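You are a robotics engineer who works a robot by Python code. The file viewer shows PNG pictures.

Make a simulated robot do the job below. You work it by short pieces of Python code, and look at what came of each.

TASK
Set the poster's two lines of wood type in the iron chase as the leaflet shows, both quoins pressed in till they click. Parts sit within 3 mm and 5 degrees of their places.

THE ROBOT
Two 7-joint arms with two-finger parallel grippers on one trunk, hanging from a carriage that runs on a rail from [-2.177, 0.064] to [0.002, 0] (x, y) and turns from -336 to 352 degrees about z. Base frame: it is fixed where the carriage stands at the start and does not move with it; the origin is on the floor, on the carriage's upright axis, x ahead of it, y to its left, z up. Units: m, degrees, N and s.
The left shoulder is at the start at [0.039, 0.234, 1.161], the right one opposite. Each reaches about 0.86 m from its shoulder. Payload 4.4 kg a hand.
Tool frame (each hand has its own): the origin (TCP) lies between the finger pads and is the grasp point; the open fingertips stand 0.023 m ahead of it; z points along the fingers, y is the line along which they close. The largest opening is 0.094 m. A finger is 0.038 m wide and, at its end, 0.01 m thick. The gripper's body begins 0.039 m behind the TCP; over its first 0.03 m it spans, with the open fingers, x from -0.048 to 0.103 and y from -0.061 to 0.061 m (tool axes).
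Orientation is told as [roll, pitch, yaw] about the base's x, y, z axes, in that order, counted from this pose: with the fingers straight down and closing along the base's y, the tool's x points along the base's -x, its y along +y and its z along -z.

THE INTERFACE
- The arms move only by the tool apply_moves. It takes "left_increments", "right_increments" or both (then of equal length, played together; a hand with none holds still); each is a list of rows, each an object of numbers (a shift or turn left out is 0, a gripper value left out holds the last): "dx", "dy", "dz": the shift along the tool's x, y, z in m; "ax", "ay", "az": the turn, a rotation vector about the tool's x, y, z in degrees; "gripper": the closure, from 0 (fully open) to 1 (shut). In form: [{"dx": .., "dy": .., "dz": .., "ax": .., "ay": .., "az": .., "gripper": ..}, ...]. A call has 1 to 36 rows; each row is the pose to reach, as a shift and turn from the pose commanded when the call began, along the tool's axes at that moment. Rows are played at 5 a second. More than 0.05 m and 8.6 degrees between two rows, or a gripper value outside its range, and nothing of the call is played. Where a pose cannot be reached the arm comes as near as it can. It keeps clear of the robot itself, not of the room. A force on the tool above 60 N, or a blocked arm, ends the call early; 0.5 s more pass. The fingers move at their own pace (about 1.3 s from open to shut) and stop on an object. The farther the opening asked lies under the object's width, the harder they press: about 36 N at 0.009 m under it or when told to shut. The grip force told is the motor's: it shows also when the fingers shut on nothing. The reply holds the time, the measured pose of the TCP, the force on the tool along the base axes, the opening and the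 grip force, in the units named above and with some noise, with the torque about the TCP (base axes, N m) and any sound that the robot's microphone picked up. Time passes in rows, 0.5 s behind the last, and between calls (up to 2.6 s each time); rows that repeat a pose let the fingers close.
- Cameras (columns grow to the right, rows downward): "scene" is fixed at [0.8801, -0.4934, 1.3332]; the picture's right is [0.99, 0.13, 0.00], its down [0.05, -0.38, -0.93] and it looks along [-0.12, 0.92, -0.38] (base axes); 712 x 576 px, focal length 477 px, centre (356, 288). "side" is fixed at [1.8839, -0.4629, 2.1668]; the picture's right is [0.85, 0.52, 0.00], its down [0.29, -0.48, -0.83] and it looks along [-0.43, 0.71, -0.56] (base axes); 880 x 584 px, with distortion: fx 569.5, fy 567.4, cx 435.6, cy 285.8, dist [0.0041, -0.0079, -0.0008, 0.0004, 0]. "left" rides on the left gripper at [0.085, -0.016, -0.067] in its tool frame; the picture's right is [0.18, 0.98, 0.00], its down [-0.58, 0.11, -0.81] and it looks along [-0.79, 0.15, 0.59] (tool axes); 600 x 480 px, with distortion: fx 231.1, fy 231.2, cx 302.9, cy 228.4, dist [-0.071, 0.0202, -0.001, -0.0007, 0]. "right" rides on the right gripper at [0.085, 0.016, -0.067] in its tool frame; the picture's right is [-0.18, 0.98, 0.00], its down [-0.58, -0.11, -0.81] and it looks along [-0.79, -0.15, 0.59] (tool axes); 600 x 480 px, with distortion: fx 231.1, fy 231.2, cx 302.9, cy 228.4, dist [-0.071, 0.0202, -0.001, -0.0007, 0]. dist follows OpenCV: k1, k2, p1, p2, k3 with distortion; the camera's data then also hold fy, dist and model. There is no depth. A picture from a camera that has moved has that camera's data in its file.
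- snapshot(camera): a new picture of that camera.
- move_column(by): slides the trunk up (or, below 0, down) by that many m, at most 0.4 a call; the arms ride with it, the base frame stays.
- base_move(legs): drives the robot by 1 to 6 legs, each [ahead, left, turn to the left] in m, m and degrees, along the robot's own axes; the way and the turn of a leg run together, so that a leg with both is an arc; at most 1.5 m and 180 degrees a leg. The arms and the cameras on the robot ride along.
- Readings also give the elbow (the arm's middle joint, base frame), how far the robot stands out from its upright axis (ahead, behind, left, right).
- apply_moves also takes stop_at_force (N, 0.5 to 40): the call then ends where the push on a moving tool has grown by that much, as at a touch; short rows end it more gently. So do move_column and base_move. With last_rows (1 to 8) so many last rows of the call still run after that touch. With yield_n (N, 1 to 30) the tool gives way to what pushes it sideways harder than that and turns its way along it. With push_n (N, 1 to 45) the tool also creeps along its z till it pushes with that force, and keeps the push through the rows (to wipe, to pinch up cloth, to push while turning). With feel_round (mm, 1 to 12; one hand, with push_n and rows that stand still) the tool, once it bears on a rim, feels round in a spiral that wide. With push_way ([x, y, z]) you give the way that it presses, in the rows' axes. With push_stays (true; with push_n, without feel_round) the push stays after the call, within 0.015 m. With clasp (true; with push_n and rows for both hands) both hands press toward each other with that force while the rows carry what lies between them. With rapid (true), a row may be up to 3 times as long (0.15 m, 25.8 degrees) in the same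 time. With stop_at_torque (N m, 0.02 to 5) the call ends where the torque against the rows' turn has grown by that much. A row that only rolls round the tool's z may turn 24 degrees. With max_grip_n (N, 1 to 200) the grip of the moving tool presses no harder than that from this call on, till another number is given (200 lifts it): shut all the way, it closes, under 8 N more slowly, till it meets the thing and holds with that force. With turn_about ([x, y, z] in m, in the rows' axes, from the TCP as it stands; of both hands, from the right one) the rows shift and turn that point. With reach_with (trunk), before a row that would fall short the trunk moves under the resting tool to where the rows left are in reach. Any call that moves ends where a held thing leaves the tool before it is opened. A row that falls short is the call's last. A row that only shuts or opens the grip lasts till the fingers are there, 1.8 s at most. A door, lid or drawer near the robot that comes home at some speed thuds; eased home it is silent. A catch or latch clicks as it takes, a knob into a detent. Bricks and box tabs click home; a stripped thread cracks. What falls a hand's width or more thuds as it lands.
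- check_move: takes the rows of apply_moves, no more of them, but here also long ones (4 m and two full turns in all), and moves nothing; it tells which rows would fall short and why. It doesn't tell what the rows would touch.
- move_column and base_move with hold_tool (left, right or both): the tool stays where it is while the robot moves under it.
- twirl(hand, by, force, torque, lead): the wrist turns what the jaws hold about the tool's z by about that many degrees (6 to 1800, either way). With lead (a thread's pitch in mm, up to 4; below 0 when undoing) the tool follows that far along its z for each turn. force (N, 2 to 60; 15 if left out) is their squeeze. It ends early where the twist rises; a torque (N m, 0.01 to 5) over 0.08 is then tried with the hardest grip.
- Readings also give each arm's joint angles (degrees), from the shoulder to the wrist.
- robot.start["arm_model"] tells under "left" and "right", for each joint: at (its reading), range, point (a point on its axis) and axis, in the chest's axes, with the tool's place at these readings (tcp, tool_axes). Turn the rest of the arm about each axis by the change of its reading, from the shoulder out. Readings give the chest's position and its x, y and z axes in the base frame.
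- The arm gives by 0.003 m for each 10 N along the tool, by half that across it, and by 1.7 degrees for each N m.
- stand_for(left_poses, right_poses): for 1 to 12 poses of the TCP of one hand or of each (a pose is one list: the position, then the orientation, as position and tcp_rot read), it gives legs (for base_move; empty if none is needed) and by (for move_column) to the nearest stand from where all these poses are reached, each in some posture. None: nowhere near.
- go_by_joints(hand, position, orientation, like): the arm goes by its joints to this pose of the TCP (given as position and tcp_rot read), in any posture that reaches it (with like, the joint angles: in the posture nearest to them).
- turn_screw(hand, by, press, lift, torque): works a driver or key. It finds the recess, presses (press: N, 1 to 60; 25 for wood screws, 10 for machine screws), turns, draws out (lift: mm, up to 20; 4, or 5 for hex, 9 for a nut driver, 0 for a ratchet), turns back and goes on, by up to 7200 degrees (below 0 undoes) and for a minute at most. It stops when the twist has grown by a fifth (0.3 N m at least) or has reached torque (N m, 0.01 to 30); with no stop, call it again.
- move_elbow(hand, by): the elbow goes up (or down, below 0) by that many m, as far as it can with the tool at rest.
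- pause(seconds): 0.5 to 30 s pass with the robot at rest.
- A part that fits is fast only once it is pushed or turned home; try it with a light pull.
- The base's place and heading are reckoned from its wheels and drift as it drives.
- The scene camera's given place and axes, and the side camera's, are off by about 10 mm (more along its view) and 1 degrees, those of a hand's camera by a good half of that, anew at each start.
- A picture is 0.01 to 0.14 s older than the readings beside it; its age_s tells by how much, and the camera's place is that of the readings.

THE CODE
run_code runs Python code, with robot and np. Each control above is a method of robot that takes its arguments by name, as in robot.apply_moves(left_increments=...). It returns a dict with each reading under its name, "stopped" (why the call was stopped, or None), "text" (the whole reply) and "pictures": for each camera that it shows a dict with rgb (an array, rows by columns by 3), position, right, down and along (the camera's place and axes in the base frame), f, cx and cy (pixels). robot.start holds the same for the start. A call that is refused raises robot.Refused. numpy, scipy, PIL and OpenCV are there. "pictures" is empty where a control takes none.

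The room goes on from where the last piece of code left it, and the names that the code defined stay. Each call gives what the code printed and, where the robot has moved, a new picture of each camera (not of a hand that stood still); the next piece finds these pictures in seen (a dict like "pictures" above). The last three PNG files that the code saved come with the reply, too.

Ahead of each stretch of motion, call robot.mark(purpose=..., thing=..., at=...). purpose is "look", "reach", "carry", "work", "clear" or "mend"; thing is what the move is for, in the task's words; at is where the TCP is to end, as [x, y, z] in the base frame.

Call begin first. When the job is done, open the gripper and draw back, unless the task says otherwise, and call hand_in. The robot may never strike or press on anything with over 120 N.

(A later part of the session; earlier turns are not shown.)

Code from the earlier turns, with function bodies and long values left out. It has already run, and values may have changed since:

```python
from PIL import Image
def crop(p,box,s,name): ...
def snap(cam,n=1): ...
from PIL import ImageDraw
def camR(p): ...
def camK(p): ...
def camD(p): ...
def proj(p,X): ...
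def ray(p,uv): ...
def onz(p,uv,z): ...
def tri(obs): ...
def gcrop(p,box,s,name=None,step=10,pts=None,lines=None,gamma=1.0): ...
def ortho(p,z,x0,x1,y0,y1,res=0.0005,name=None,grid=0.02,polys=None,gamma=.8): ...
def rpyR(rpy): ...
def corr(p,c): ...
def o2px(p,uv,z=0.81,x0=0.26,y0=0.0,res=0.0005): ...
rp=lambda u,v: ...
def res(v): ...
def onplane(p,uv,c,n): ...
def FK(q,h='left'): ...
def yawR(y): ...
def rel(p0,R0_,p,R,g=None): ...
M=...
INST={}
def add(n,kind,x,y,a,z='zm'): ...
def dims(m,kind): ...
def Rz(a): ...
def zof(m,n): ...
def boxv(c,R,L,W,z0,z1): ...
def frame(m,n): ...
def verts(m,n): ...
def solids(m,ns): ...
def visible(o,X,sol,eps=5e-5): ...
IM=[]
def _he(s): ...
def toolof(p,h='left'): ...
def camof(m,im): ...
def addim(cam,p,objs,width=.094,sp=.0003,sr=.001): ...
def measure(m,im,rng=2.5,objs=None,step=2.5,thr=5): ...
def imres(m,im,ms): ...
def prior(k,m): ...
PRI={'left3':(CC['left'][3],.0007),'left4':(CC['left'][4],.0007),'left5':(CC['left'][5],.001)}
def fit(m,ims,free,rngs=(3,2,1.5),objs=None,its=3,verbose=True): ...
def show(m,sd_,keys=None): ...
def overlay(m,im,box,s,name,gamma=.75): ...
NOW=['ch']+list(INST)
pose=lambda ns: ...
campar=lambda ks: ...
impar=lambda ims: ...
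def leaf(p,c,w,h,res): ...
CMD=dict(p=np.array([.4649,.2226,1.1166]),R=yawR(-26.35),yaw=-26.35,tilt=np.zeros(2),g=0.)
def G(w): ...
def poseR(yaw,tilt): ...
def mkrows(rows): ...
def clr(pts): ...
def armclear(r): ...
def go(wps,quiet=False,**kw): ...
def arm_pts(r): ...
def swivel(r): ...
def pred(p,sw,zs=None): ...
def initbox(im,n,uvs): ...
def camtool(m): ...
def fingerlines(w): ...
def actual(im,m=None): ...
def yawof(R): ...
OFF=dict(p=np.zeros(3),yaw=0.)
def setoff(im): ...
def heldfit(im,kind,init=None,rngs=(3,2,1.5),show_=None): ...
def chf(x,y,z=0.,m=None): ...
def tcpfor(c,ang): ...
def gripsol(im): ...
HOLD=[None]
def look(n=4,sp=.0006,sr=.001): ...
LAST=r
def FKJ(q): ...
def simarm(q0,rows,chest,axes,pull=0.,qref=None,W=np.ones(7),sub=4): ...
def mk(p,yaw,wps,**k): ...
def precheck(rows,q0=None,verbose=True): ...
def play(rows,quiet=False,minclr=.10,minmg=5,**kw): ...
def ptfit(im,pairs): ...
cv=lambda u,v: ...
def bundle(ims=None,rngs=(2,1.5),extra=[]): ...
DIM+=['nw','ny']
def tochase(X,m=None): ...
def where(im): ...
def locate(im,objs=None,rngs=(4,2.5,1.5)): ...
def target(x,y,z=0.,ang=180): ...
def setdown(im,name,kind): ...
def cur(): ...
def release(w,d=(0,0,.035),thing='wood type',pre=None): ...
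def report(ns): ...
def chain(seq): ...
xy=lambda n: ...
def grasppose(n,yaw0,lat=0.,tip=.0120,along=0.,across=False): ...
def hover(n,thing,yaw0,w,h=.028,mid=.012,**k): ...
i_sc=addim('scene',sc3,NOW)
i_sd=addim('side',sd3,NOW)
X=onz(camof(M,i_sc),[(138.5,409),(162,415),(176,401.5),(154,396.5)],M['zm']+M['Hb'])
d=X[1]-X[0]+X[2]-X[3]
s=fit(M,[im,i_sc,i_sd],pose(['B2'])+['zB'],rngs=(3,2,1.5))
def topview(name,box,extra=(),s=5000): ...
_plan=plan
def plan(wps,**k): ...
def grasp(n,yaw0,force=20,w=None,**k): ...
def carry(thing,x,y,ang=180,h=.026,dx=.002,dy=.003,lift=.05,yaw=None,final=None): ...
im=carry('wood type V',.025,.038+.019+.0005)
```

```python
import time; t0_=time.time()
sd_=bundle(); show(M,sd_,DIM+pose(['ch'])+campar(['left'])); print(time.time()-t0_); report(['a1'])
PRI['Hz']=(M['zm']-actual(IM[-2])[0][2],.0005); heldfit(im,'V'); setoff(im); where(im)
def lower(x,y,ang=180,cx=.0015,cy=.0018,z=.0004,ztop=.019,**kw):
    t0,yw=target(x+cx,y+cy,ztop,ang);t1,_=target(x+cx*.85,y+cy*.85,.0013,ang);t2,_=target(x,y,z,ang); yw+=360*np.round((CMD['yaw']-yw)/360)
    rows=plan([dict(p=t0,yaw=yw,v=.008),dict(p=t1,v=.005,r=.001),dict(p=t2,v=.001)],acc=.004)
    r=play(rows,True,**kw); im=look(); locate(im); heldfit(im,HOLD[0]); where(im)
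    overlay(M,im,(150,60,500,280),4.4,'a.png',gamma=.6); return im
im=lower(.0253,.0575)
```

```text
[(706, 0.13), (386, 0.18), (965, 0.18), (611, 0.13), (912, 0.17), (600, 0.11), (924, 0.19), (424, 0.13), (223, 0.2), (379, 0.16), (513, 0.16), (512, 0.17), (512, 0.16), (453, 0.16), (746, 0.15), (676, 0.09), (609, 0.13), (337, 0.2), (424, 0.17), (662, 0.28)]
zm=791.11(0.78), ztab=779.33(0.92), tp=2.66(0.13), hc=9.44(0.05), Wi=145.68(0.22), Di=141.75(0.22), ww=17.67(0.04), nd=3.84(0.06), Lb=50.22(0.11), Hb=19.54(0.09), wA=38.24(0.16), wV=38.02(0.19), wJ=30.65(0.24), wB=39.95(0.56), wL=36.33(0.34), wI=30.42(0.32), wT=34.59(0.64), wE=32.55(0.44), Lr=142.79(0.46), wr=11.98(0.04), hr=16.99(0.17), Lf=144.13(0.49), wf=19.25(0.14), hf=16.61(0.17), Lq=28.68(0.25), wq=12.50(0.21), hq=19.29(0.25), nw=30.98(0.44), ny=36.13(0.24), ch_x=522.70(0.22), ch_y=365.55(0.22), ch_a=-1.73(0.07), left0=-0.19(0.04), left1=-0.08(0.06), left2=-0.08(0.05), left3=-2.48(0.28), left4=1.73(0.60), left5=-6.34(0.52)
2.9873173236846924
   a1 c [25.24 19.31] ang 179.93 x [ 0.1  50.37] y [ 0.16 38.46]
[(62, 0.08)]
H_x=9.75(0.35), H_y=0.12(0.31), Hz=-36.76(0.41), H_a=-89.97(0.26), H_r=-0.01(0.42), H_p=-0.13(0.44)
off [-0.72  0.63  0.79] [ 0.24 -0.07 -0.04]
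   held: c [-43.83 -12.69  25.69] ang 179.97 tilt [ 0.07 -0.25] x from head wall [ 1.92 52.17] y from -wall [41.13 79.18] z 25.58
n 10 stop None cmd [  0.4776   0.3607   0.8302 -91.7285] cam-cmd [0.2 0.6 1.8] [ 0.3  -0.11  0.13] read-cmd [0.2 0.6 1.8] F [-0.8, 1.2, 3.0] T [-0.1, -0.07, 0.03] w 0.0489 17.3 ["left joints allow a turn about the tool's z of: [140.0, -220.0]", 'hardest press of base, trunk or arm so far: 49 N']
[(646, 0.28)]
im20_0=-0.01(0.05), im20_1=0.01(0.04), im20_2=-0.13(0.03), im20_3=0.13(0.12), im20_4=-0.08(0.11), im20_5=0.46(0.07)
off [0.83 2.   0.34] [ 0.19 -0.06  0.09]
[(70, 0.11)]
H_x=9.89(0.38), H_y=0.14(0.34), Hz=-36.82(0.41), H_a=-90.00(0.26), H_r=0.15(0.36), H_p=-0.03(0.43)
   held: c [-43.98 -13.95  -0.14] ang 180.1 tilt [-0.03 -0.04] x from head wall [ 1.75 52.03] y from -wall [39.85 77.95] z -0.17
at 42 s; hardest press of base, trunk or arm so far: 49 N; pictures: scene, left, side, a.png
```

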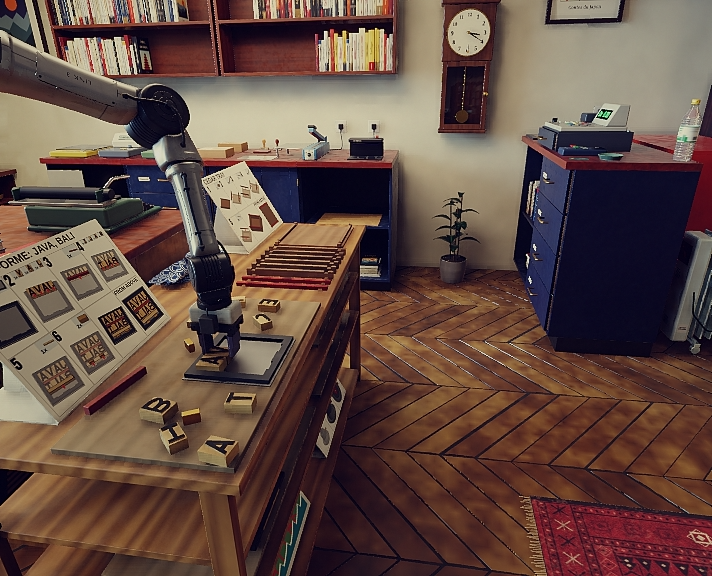

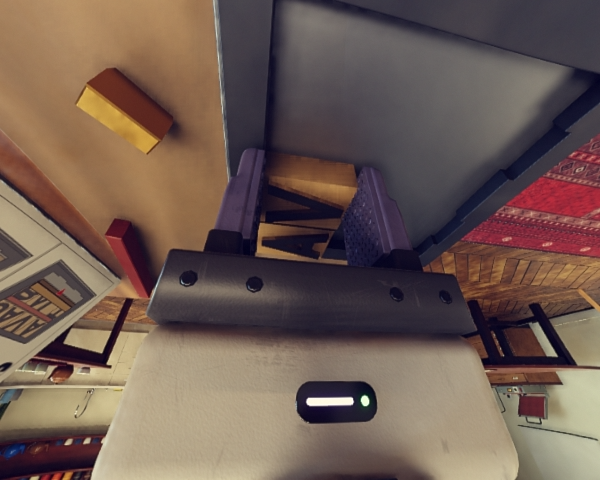

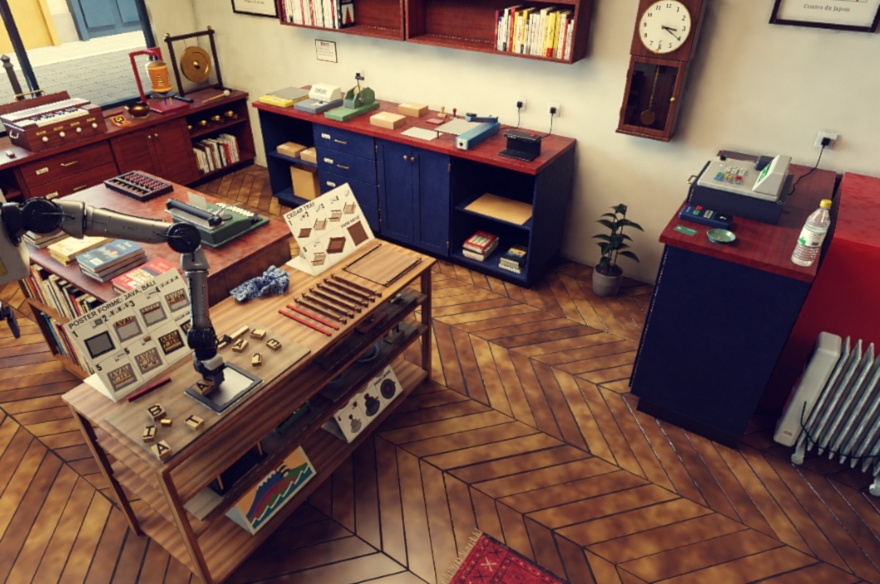

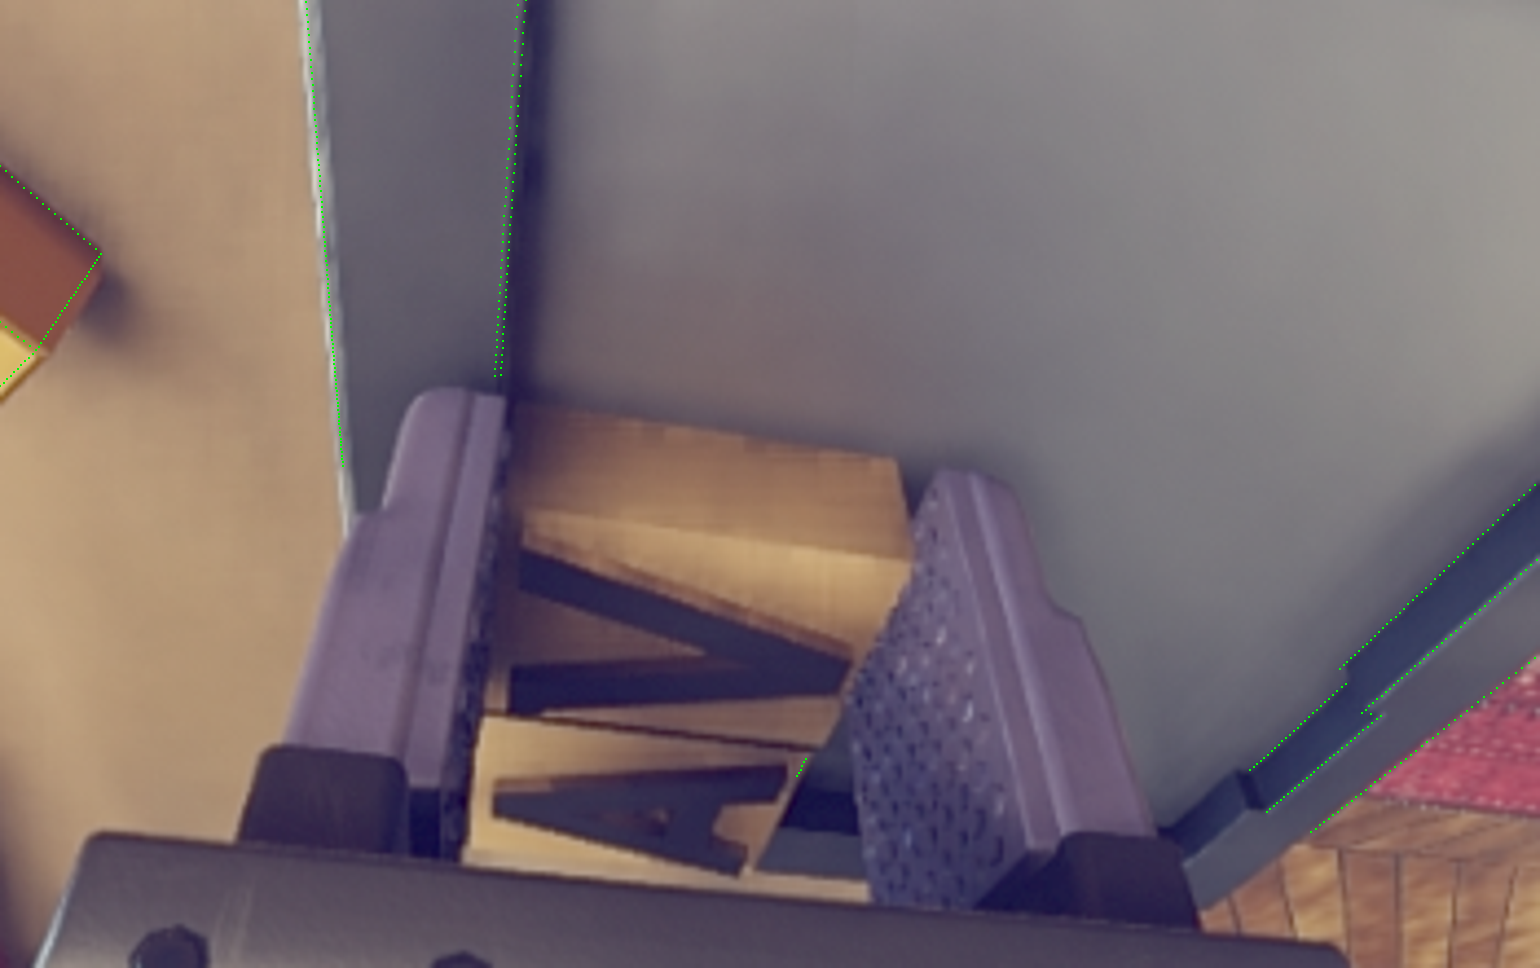

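```python
def nudge(d,dyaw=0.,v=.001,**kw):
    rows=plan([dict(d=Rz(M['ch_a'])@np.array(d),yaw=CMD['yaw']+dyaw,v=v)],acc=.004)
    r=play(rows,True,**kw); im=look(); locate(im)
    if HOLD[0]: heldfit(im,HOLD[0]); where(im)
    overlay(M,im,(150,60,500,280),4.4,'a.png',gamma=.6); return im
im=nudge([-.0014,-.0014,.0003])
overlay(M,im,(60,0,330,180),5.5,'b.png',gamma=.6)
```

```text
n 3 stop None cmd [  0.4761   0.3594   0.8305 -91.7285] cam-cmd [0.2 1.  0.2] [ 0.3  -0.11  0.03] read-cmd [0.2 1.  0.2] F [1.2, 0.0, 0.2] T [-0.01, -0.04, 0.02] w 0.0489 17.6 ["left joints allow a turn about the tool's z of: [140.0, -220.0]", 'hardest press of base, trunk or arm so far: 49 N']
[(640, 0.28)]
im21_0=0.02(0.05), im21_1=-0.02(0.04), im21_2=-0.14(0.03), im21_3=0.61(0.11), im21_4=-0.70(0.11), im21_5=-0.41(0.07)
off [1.04 1.4  0.13] [ 0.14 -0.06 -0.01]
[(78, 0.12)]
H_x=9.87(0.38), H_y=0.15(0.34), Hz=-36.76(0.41), H_a=-89.99(0.26), H_r=0.19(0.36), H_p=-0.05(0.43)
   held: c [-4.517e+01 -1.595e+01  1.000e-02] ang 180.0 tilt [-0.01  0.05] x from head wall [ 0.59 50.81] y from -wall [37.88 75.9 ] z -0.01
at 43 s; hardest press of base, trunk or arm so far: 49 N; pictures: scene, side, a.png, b.png
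```

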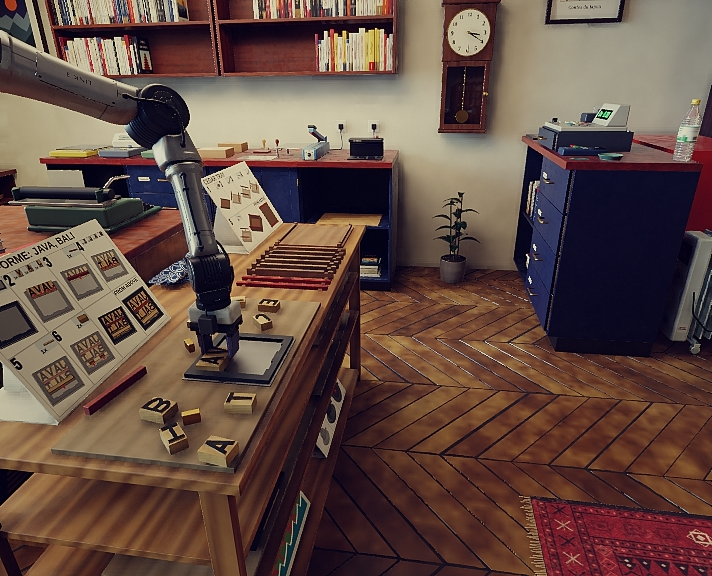

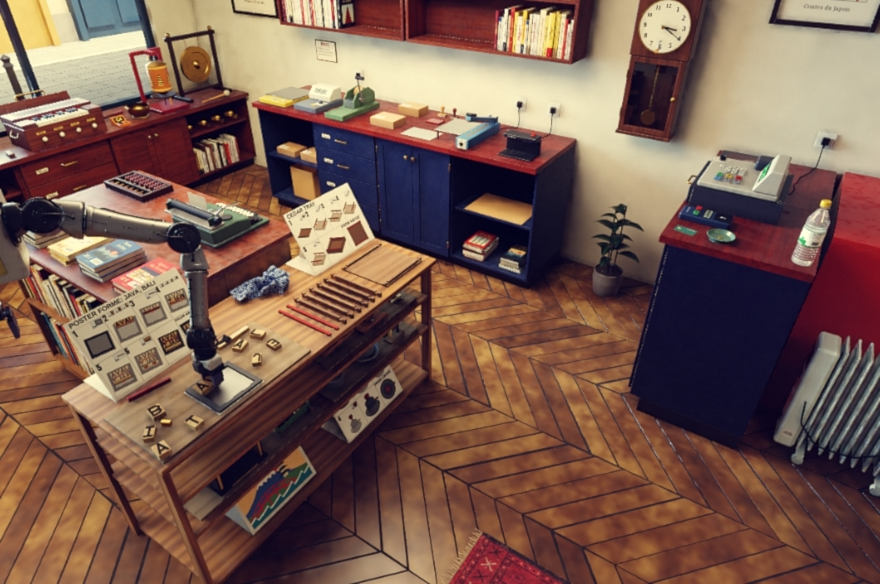

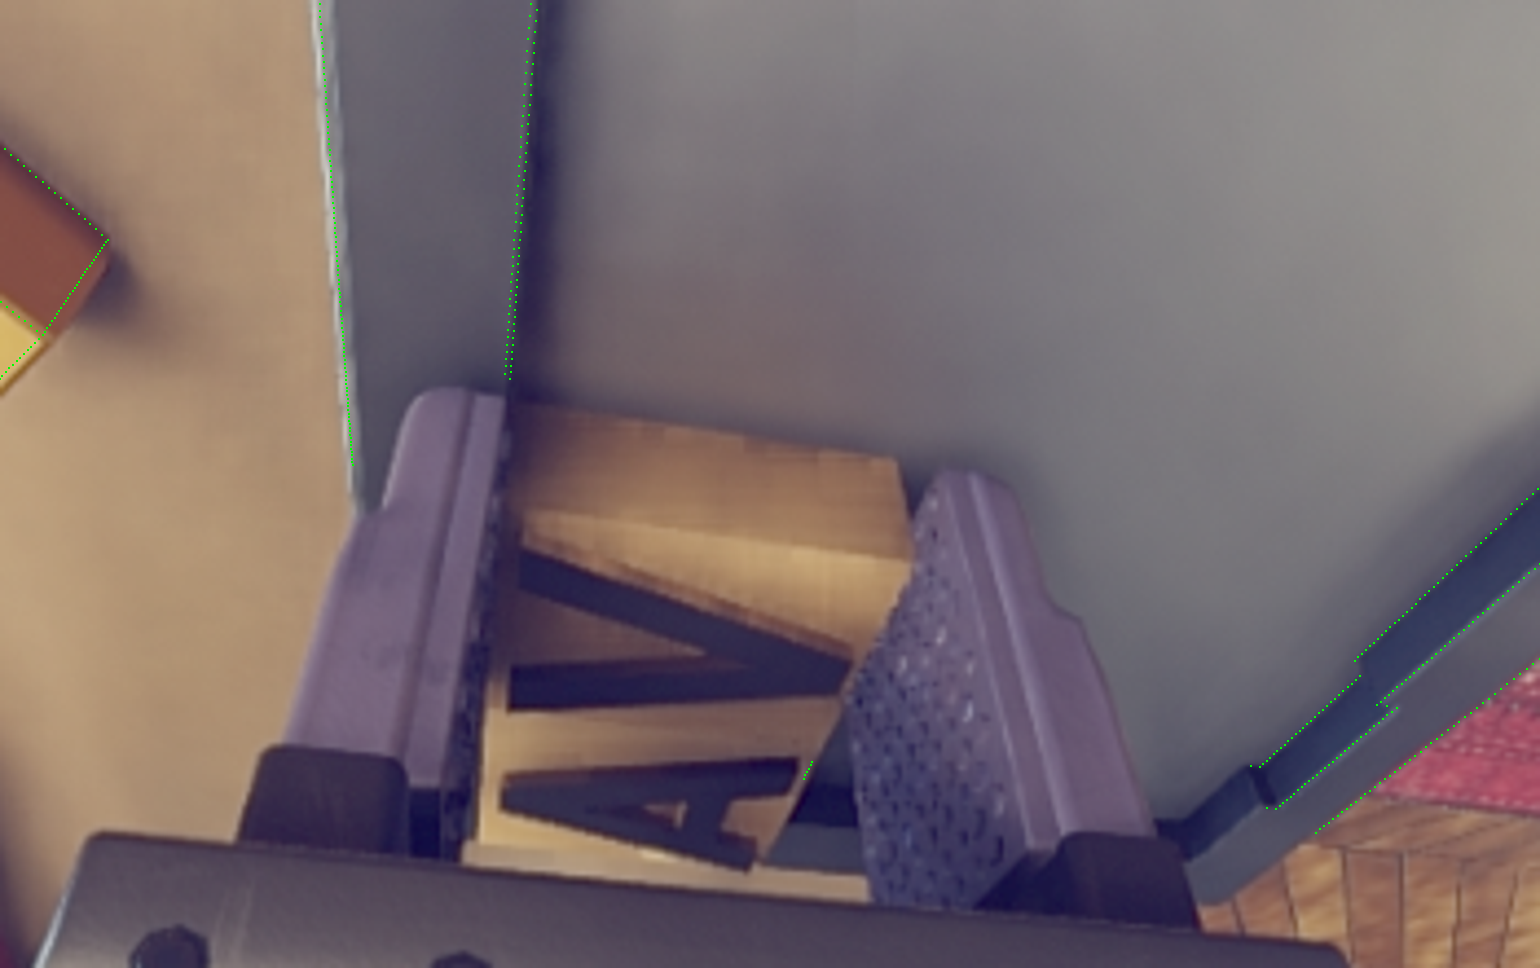

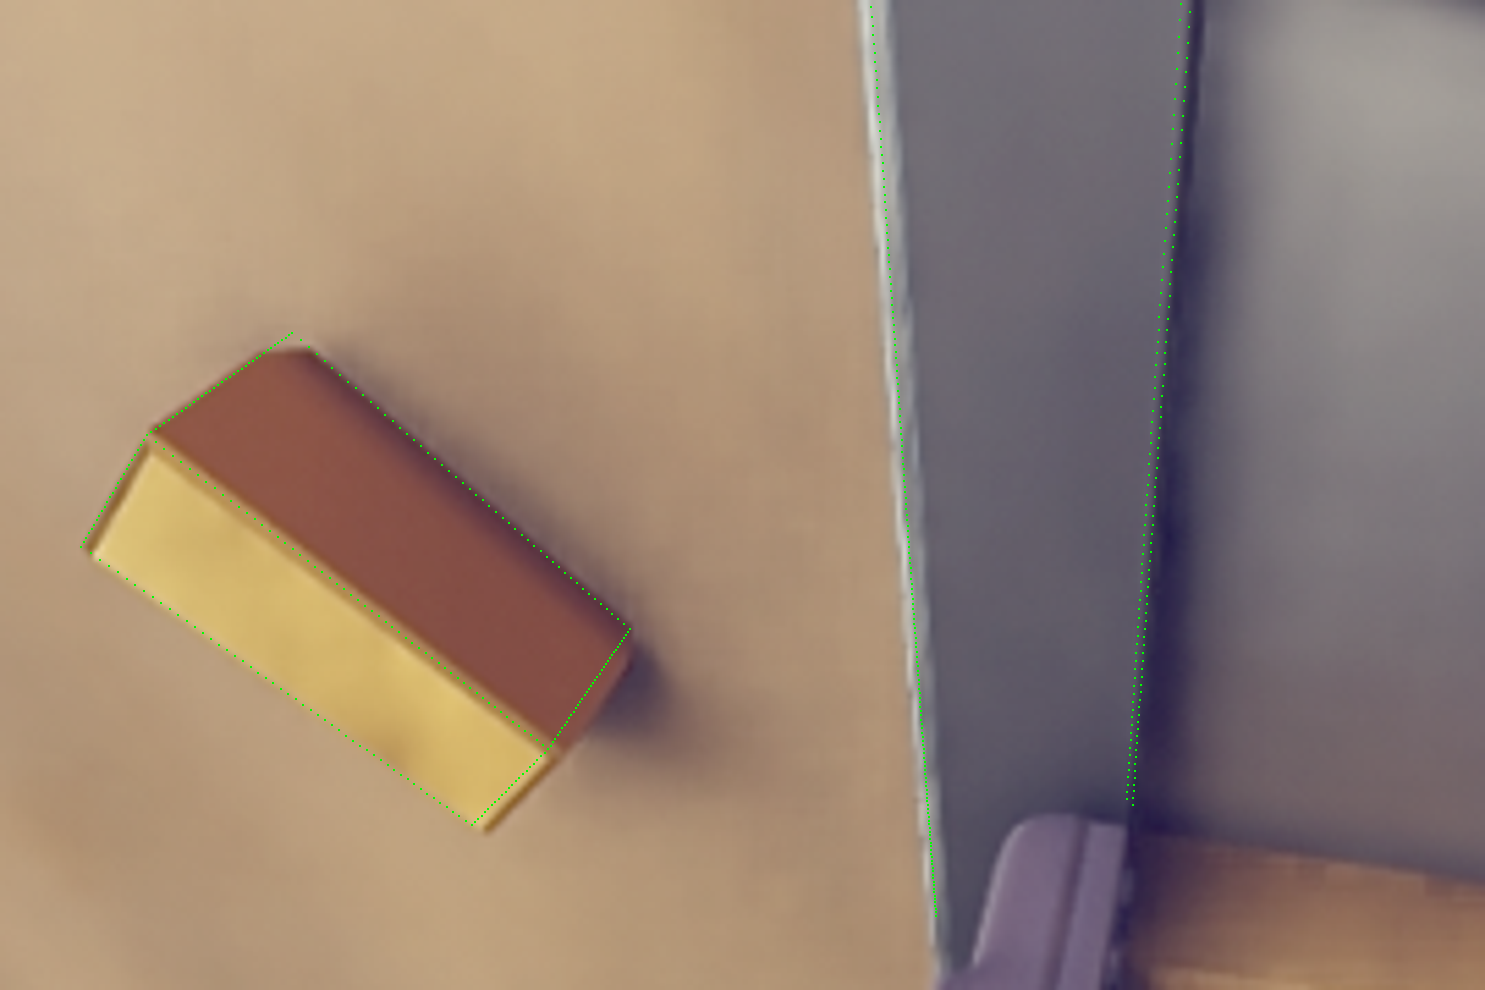

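```python
setdown(im,'v','V')
r=release(.064,thing='wood type V'); im=look()
M['Lq']=.030;M['wq']=.012;M['Q1_x']+=.0006;M['Q1_y']-=.0002
_measure=measure
def measure(m,im,rng=2.5,objs=None,**k):
    out=_measure(m,im,rng,objs,**k); cam=camof(m,im); res_=[]
    for a in out:
        V=verts(m,a['n']); ch=a['n'].startswith('ch'); E=a['E']
        bot=((E>=4)&(E<8)).all(1)|(E>=20).all(1); X=V[E[:,0]]*(1-a['T'])+V[E[:,1]]*a['T']
        h=m['hc'] if ch else dims(m,INST[a['n']]['kind'])[2]
        sep=np.abs(((proj(cam,X+[0,0,h])-proj(cam,X))*a['nn']).sum(1)); ok=~(bot&(sep<3))
        if ok.any(): res_.append({k_:(v if k_=='n' else v[ok]) for k_,v in a.items()})
    return res_
for i in IM[-4:]:
    M['im%d_3'%i['id']]-=.0006 if i is not im else 0
    fit(M,[i],impar([i]),rngs=(4,3,2),objs=['ch'])
s=fit(M,IM[-4:],pose(['Q1','v']),rngs=(3,2))
sd_=bundle(rngs=(2.5,2,1.5)); show(M,sd_,DIM+pose(['ch'])+campar(['left'])); report(['a1','v']); setoff(im)
overlay(M,im,(60,0,600,270),2.9,'a.png',gamma=.6)
```

```text
n 6 stop None cmd [  0.4761   0.3594   0.8655 -91.7285] cam-cmd [ 0.2 -0.6 -0.3] [ 0.3  -0.01  0.03] read-cmd [ 0.2 -0.6 -0.3] F [-0.6, 0.2, -1.4] T [0.0, -0.02, -0.02] w 0.0641 0.0 ["left joints allow a turn about the tool's z of: [140.0, -210.0]", 'hardest press of base, trunk or arm so far: 49 N']
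[(481, 0.25)]
[(480, 0.25)]
[(474, 0.27)]
[(512, 0.22)]
[(625, 0.33), (617, 0.3), (613, 0.32), (766, 0.24)]
[(666, 0.14), (318, 0.24), (919, 0.18), (585, 0.13), (806, 0.17), (493, 0.09), (764, 0.15), (427, 0.14), (221, 0.2), (377, 0.14), (509, 0.15), (512, 0.19), (515, 0.16), (454, 0.19), (733, 0.17), (640, 0.1), (578, 0.14), (274, 0.26), (359, 0.16), (624, 0.19), (618, 0.22), (615, 0.2), (770, 0.2)]
zm=791.00(0.77), ztab=779.16(0.92), tp=2.92(0.12), hc=9.33(0.04), Wi=145.58(0.21), Di=141.75(0.21), ww=17.76(0.04), nd=3.85(0.05), Lb=50.22(0.11), Hb=19.59(0.08), wA=38.26(0.15), wV=38.03(0.17), wJ=30.46(0.45), wB=39.92(0.56), wL=36.40(0.34), wI=30.41(0.34), wT=34.81(0.65), wE=32.60(0.43), Lr=142.76(0.46), wr=12.01(0.05), hr=17.16(0.16), Lf=144.14(0.51), wf=19.26(0.14), hf=16.74(0.17), Lq=30.03(0.11), wq=11.49(0.09), hq=20.57(0.10), nw=30.96(0.32), ny=35.98(0.18), ch_x=522.74(0.19), ch_y=365.53(0.18), ch_a=-1.71(0.07), left0=-0.21(0.03), left1=-0.08(0.05), left2=-0.12(0.04), left3=-2.50(0.25), left4=1.67(0.60), left5=-6.44(0.50)
   a1 c [25.2  19.15] ang 179.97 x [ 0.08 50.32] y [1.00e-02 3.83e+01]
   v c [25.66 57.07] ang 179.97 x [ 0.54 50.78] y [38.05 76.1 ]
off [-0.38  0.88  0.44] [0.2  0.09 0.01]
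at 45 s; hardest press of base, trunk or arm so far: 49 N; pictures: scene, left, side, a.png
```

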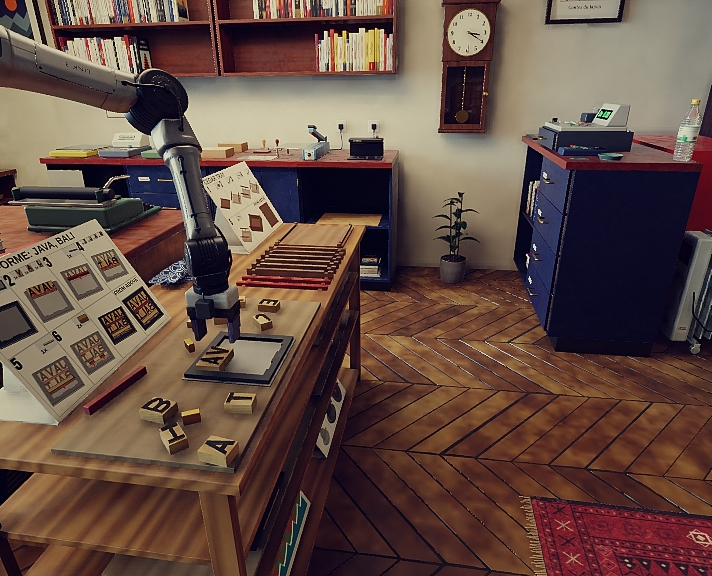

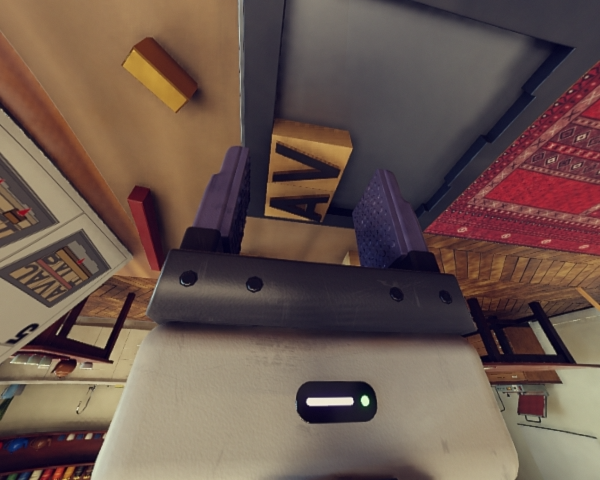

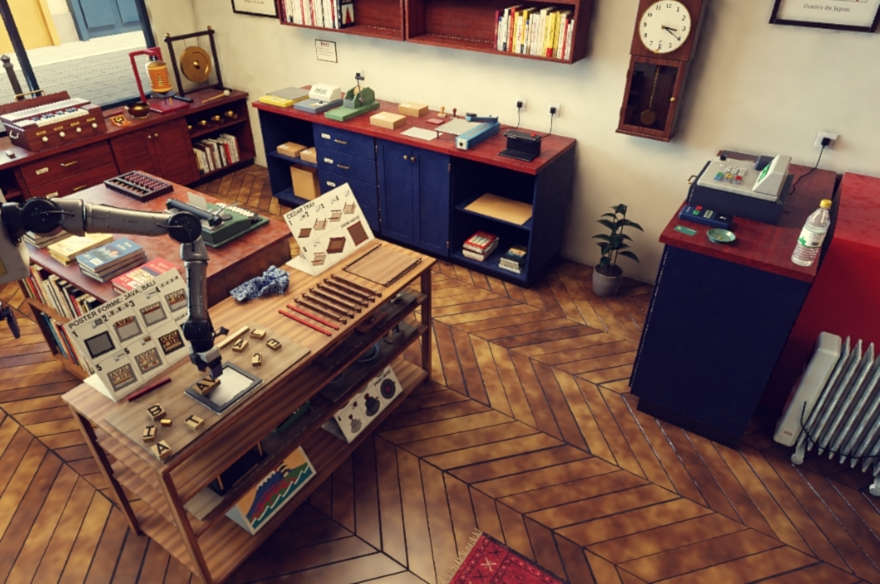

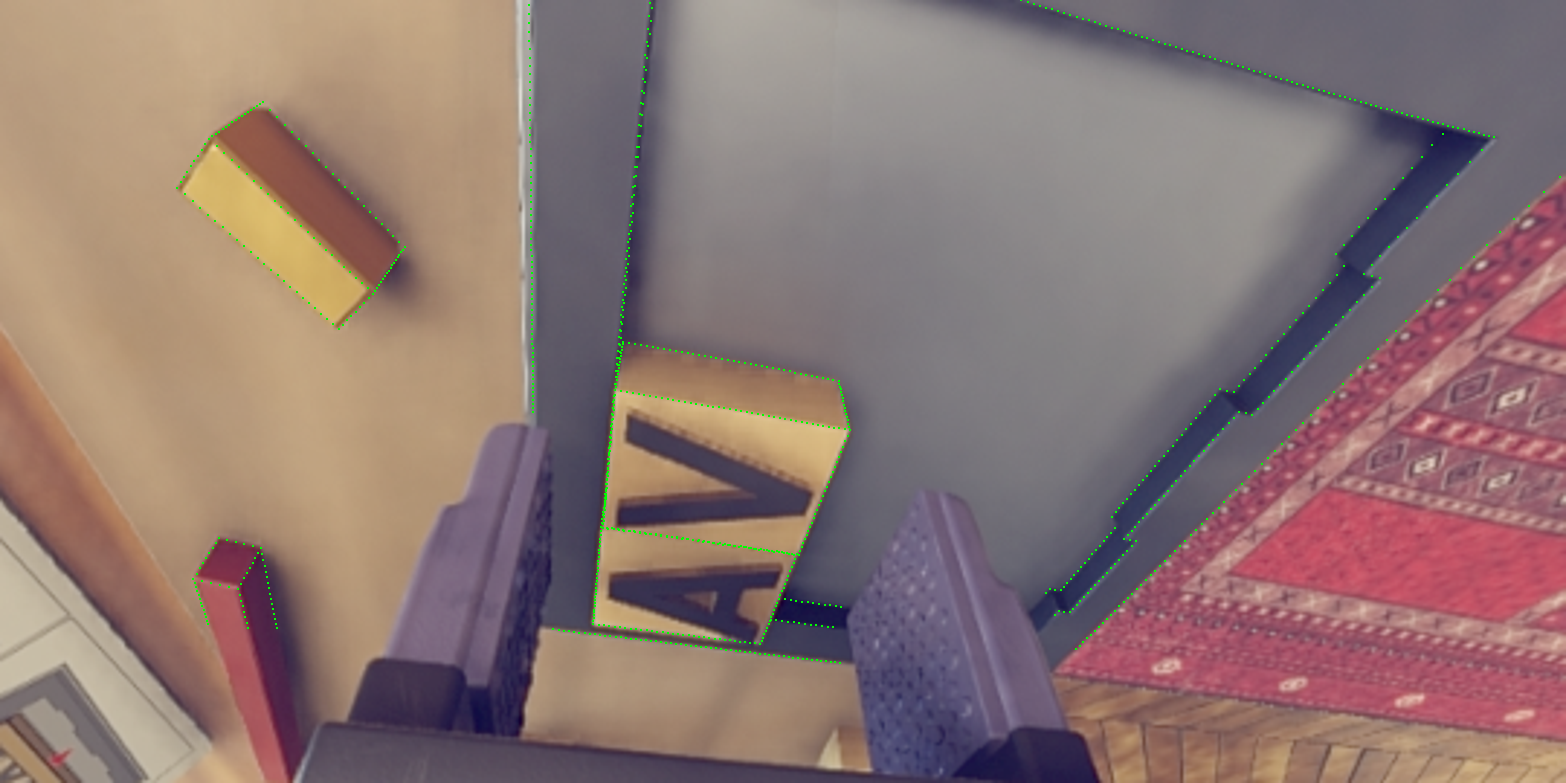

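```python
im=hover('A1','wood type A',-101,.064,lat=-.005,mid=.016)
```

```text
pre: clear 0.311 margin [ 99.  65.  55.  53.  98.  55. 131.] q [ 44.  42. -81.  71.  63. -59. -41.] sw 1
n 15 stop None cmd [ 5.865000e-01  7.920000e-02  8.536000e-01 -1.008578e+02] cam-cmd [-0.2  2.   1. ] [0.15 0.28 0.06] read-cmd [-0.2  2.   1. ] F [-0.2, 0.7, 0.9] T [0.03, -0.02, -0.02] w 0.0641 0.1 ["left joints allow a turn about the tool's z of: [130.0, -220.0]", 'hardest press of base, trunk or arm so far: 49 N']
   q [47.8, 41.7, -88.0, 70.3, 66.6, -55.9, -39.2] elbow [0.4423, 0.297, 1.2086] chest [-0.0013, -0.0002, 1.4112] clear [0.321 0.369]
[(353, 0.13)]
A1_x=585.41(0.22), A1_y=75.31(0.16), A1_a=169.26(0.34), im23_0=0.00(0.05), im23_1=-0.01(0.05), im23_2=0.02(0.05), im23_3=0.03(0.22), im23_4=-0.32(0.18), im23_5=-1.01(0.19)
off [0.46 2.11 0.31] [0.24 0.32 0.11]
at 48 s; hardest press of base, trunk or arm so far: 49 N; pictures: scene, left, side, a.png
```

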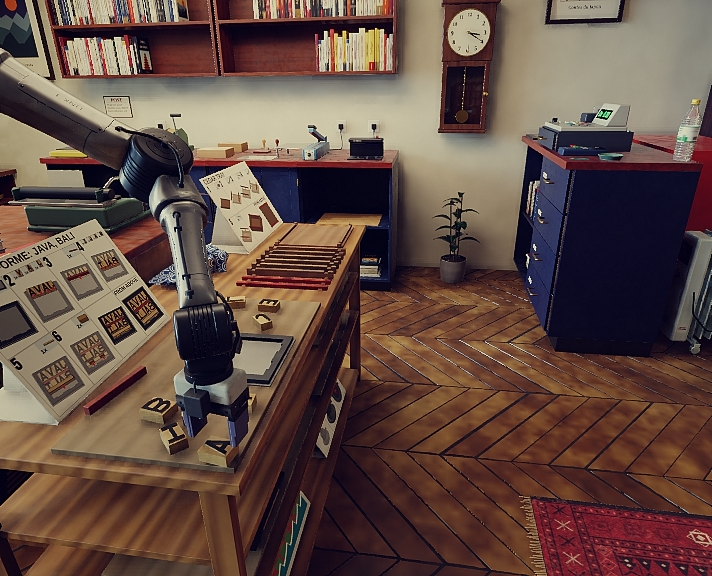

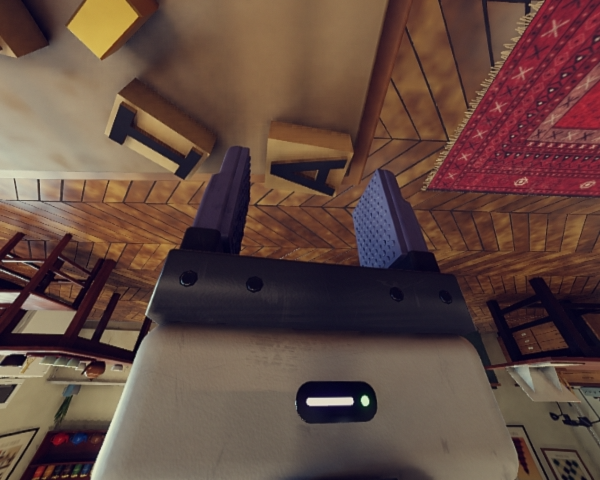

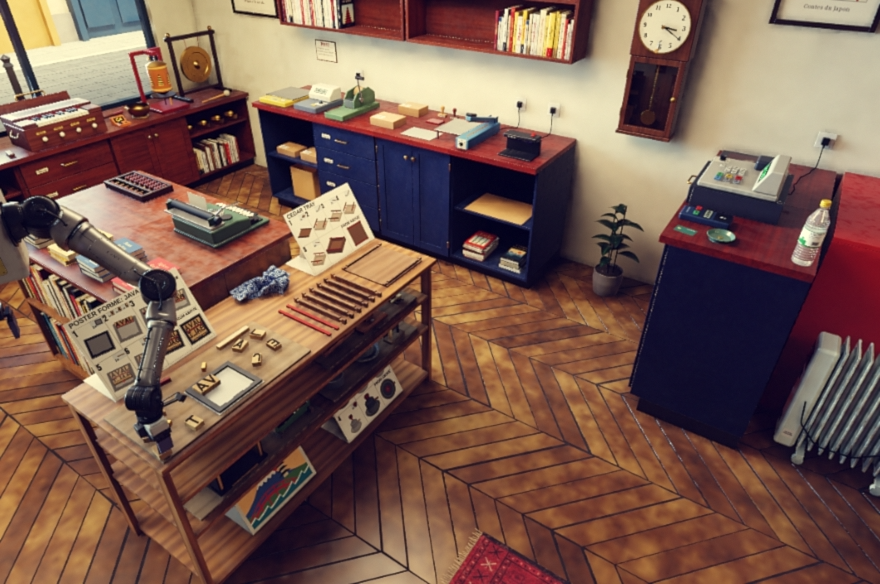

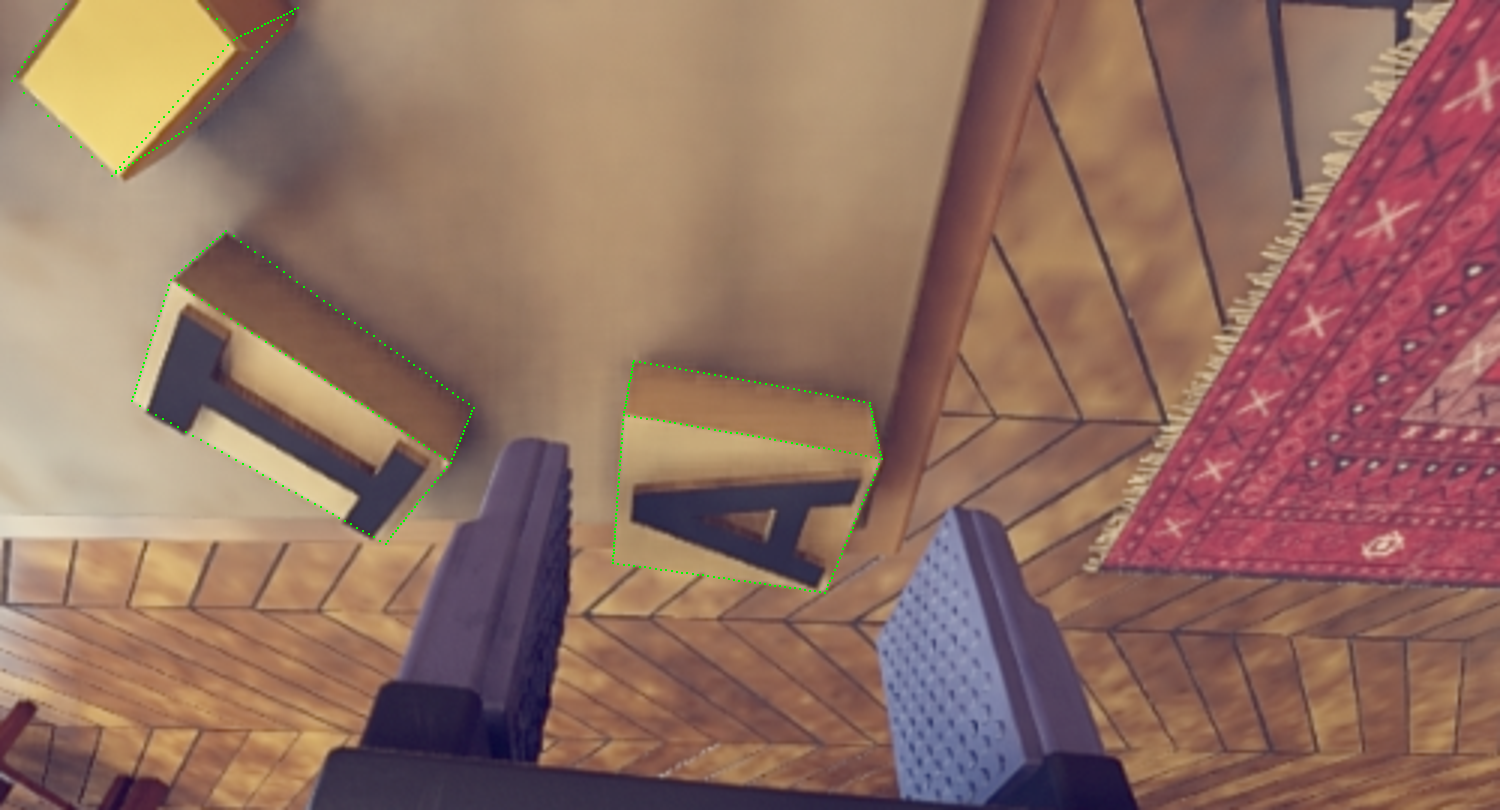

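```python
im=grasp('A1',-101,lat=-.005)
assert .047<LAST['left_gripper_width']<.051
im=carry('wood type A',.025,.076+.019)
```

```text
n 8 stop None cmd [ 5.859000e-01  7.810000e-02  8.257000e-01 -1.008451e+02] cam-cmd [1.  2.3 1.3] [0.06 0.29 0.05] read-cmd [1.  2.3 1.3] F [0.0, -0.5, 0.3] T [0.0, -0.03, -0.01] w 0.0492 17.3 ["left joints allow a turn about the tool's z of: [130.0, -280.0]", 'hardest press of base, trunk or arm so far: 49 N']
off [0.8  2.04 0.45] [0.28 0.34 0.2 ]
[(80, 0.15)]
H_x=5.23(0.40), H_y=0.20(0.35), Hz=-35.26(0.42), H_a=-90.07(0.26), H_r=0.05(0.39), H_p=0.19(0.43)
   pre: clear 0.305 margin [ 88.  62.  60.  53.  92.  57. 124.] q [ 22.  76. -81.  85.  72. -32. -48.] sw 45
n 19 stop None cmd [  0.4787   0.3953   0.8547 -91.8384] cam-cmd [ 0.4 -0.3  0.6] [ 0.1  -0.   -0.26] read-cmd [ 0.4 -0.3  0.6] F [-0.9, 0.3, 0.0] T [0.0, -0.02, -0.01] w 0.0492 17.3 ["left joints allow a turn about the tool's z of: [130.0, -220.0]", 'hardest press of base, trunk or arm so far: 49 N']
   q [32.0, 75.6, -94.3, 84.9, 73.9, -29.1, -46.2] elbow [0.3539, 0.4826, 1.3055] chest [-0.0014, -0.0002, 1.4113] clear [0.338 0.305]
[(673, 0.23)]
im25_0=-0.05(0.05), im25_1=0.03(0.04), im25_2=-0.02(0.03), im25_3=0.57(0.17), im25_4=0.84(0.14), im25_5=-0.98(0.09)
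off [0.6  1.67 0.25] [ 0.1   0.12 -0.24]
[(83, 0.11)]
H_x=5.12(0.39), H_y=0.16(0.34), Hz=-35.27(0.46), H_a=-90.08(0.26), H_r=0.06(0.33), H_p=0.22(0.43)
   held: c [-44.3   25.08  25.77] ang 179.56 tilt [-0.1  -0.04] x from head wall [ 1.32 51.84] y from -wall [ 78.54 117.19] z 25.72
at 55 s; hardest press of base, trunk or arm so far: 49 N; pictures: scene, left, side, b.png, a.png
```

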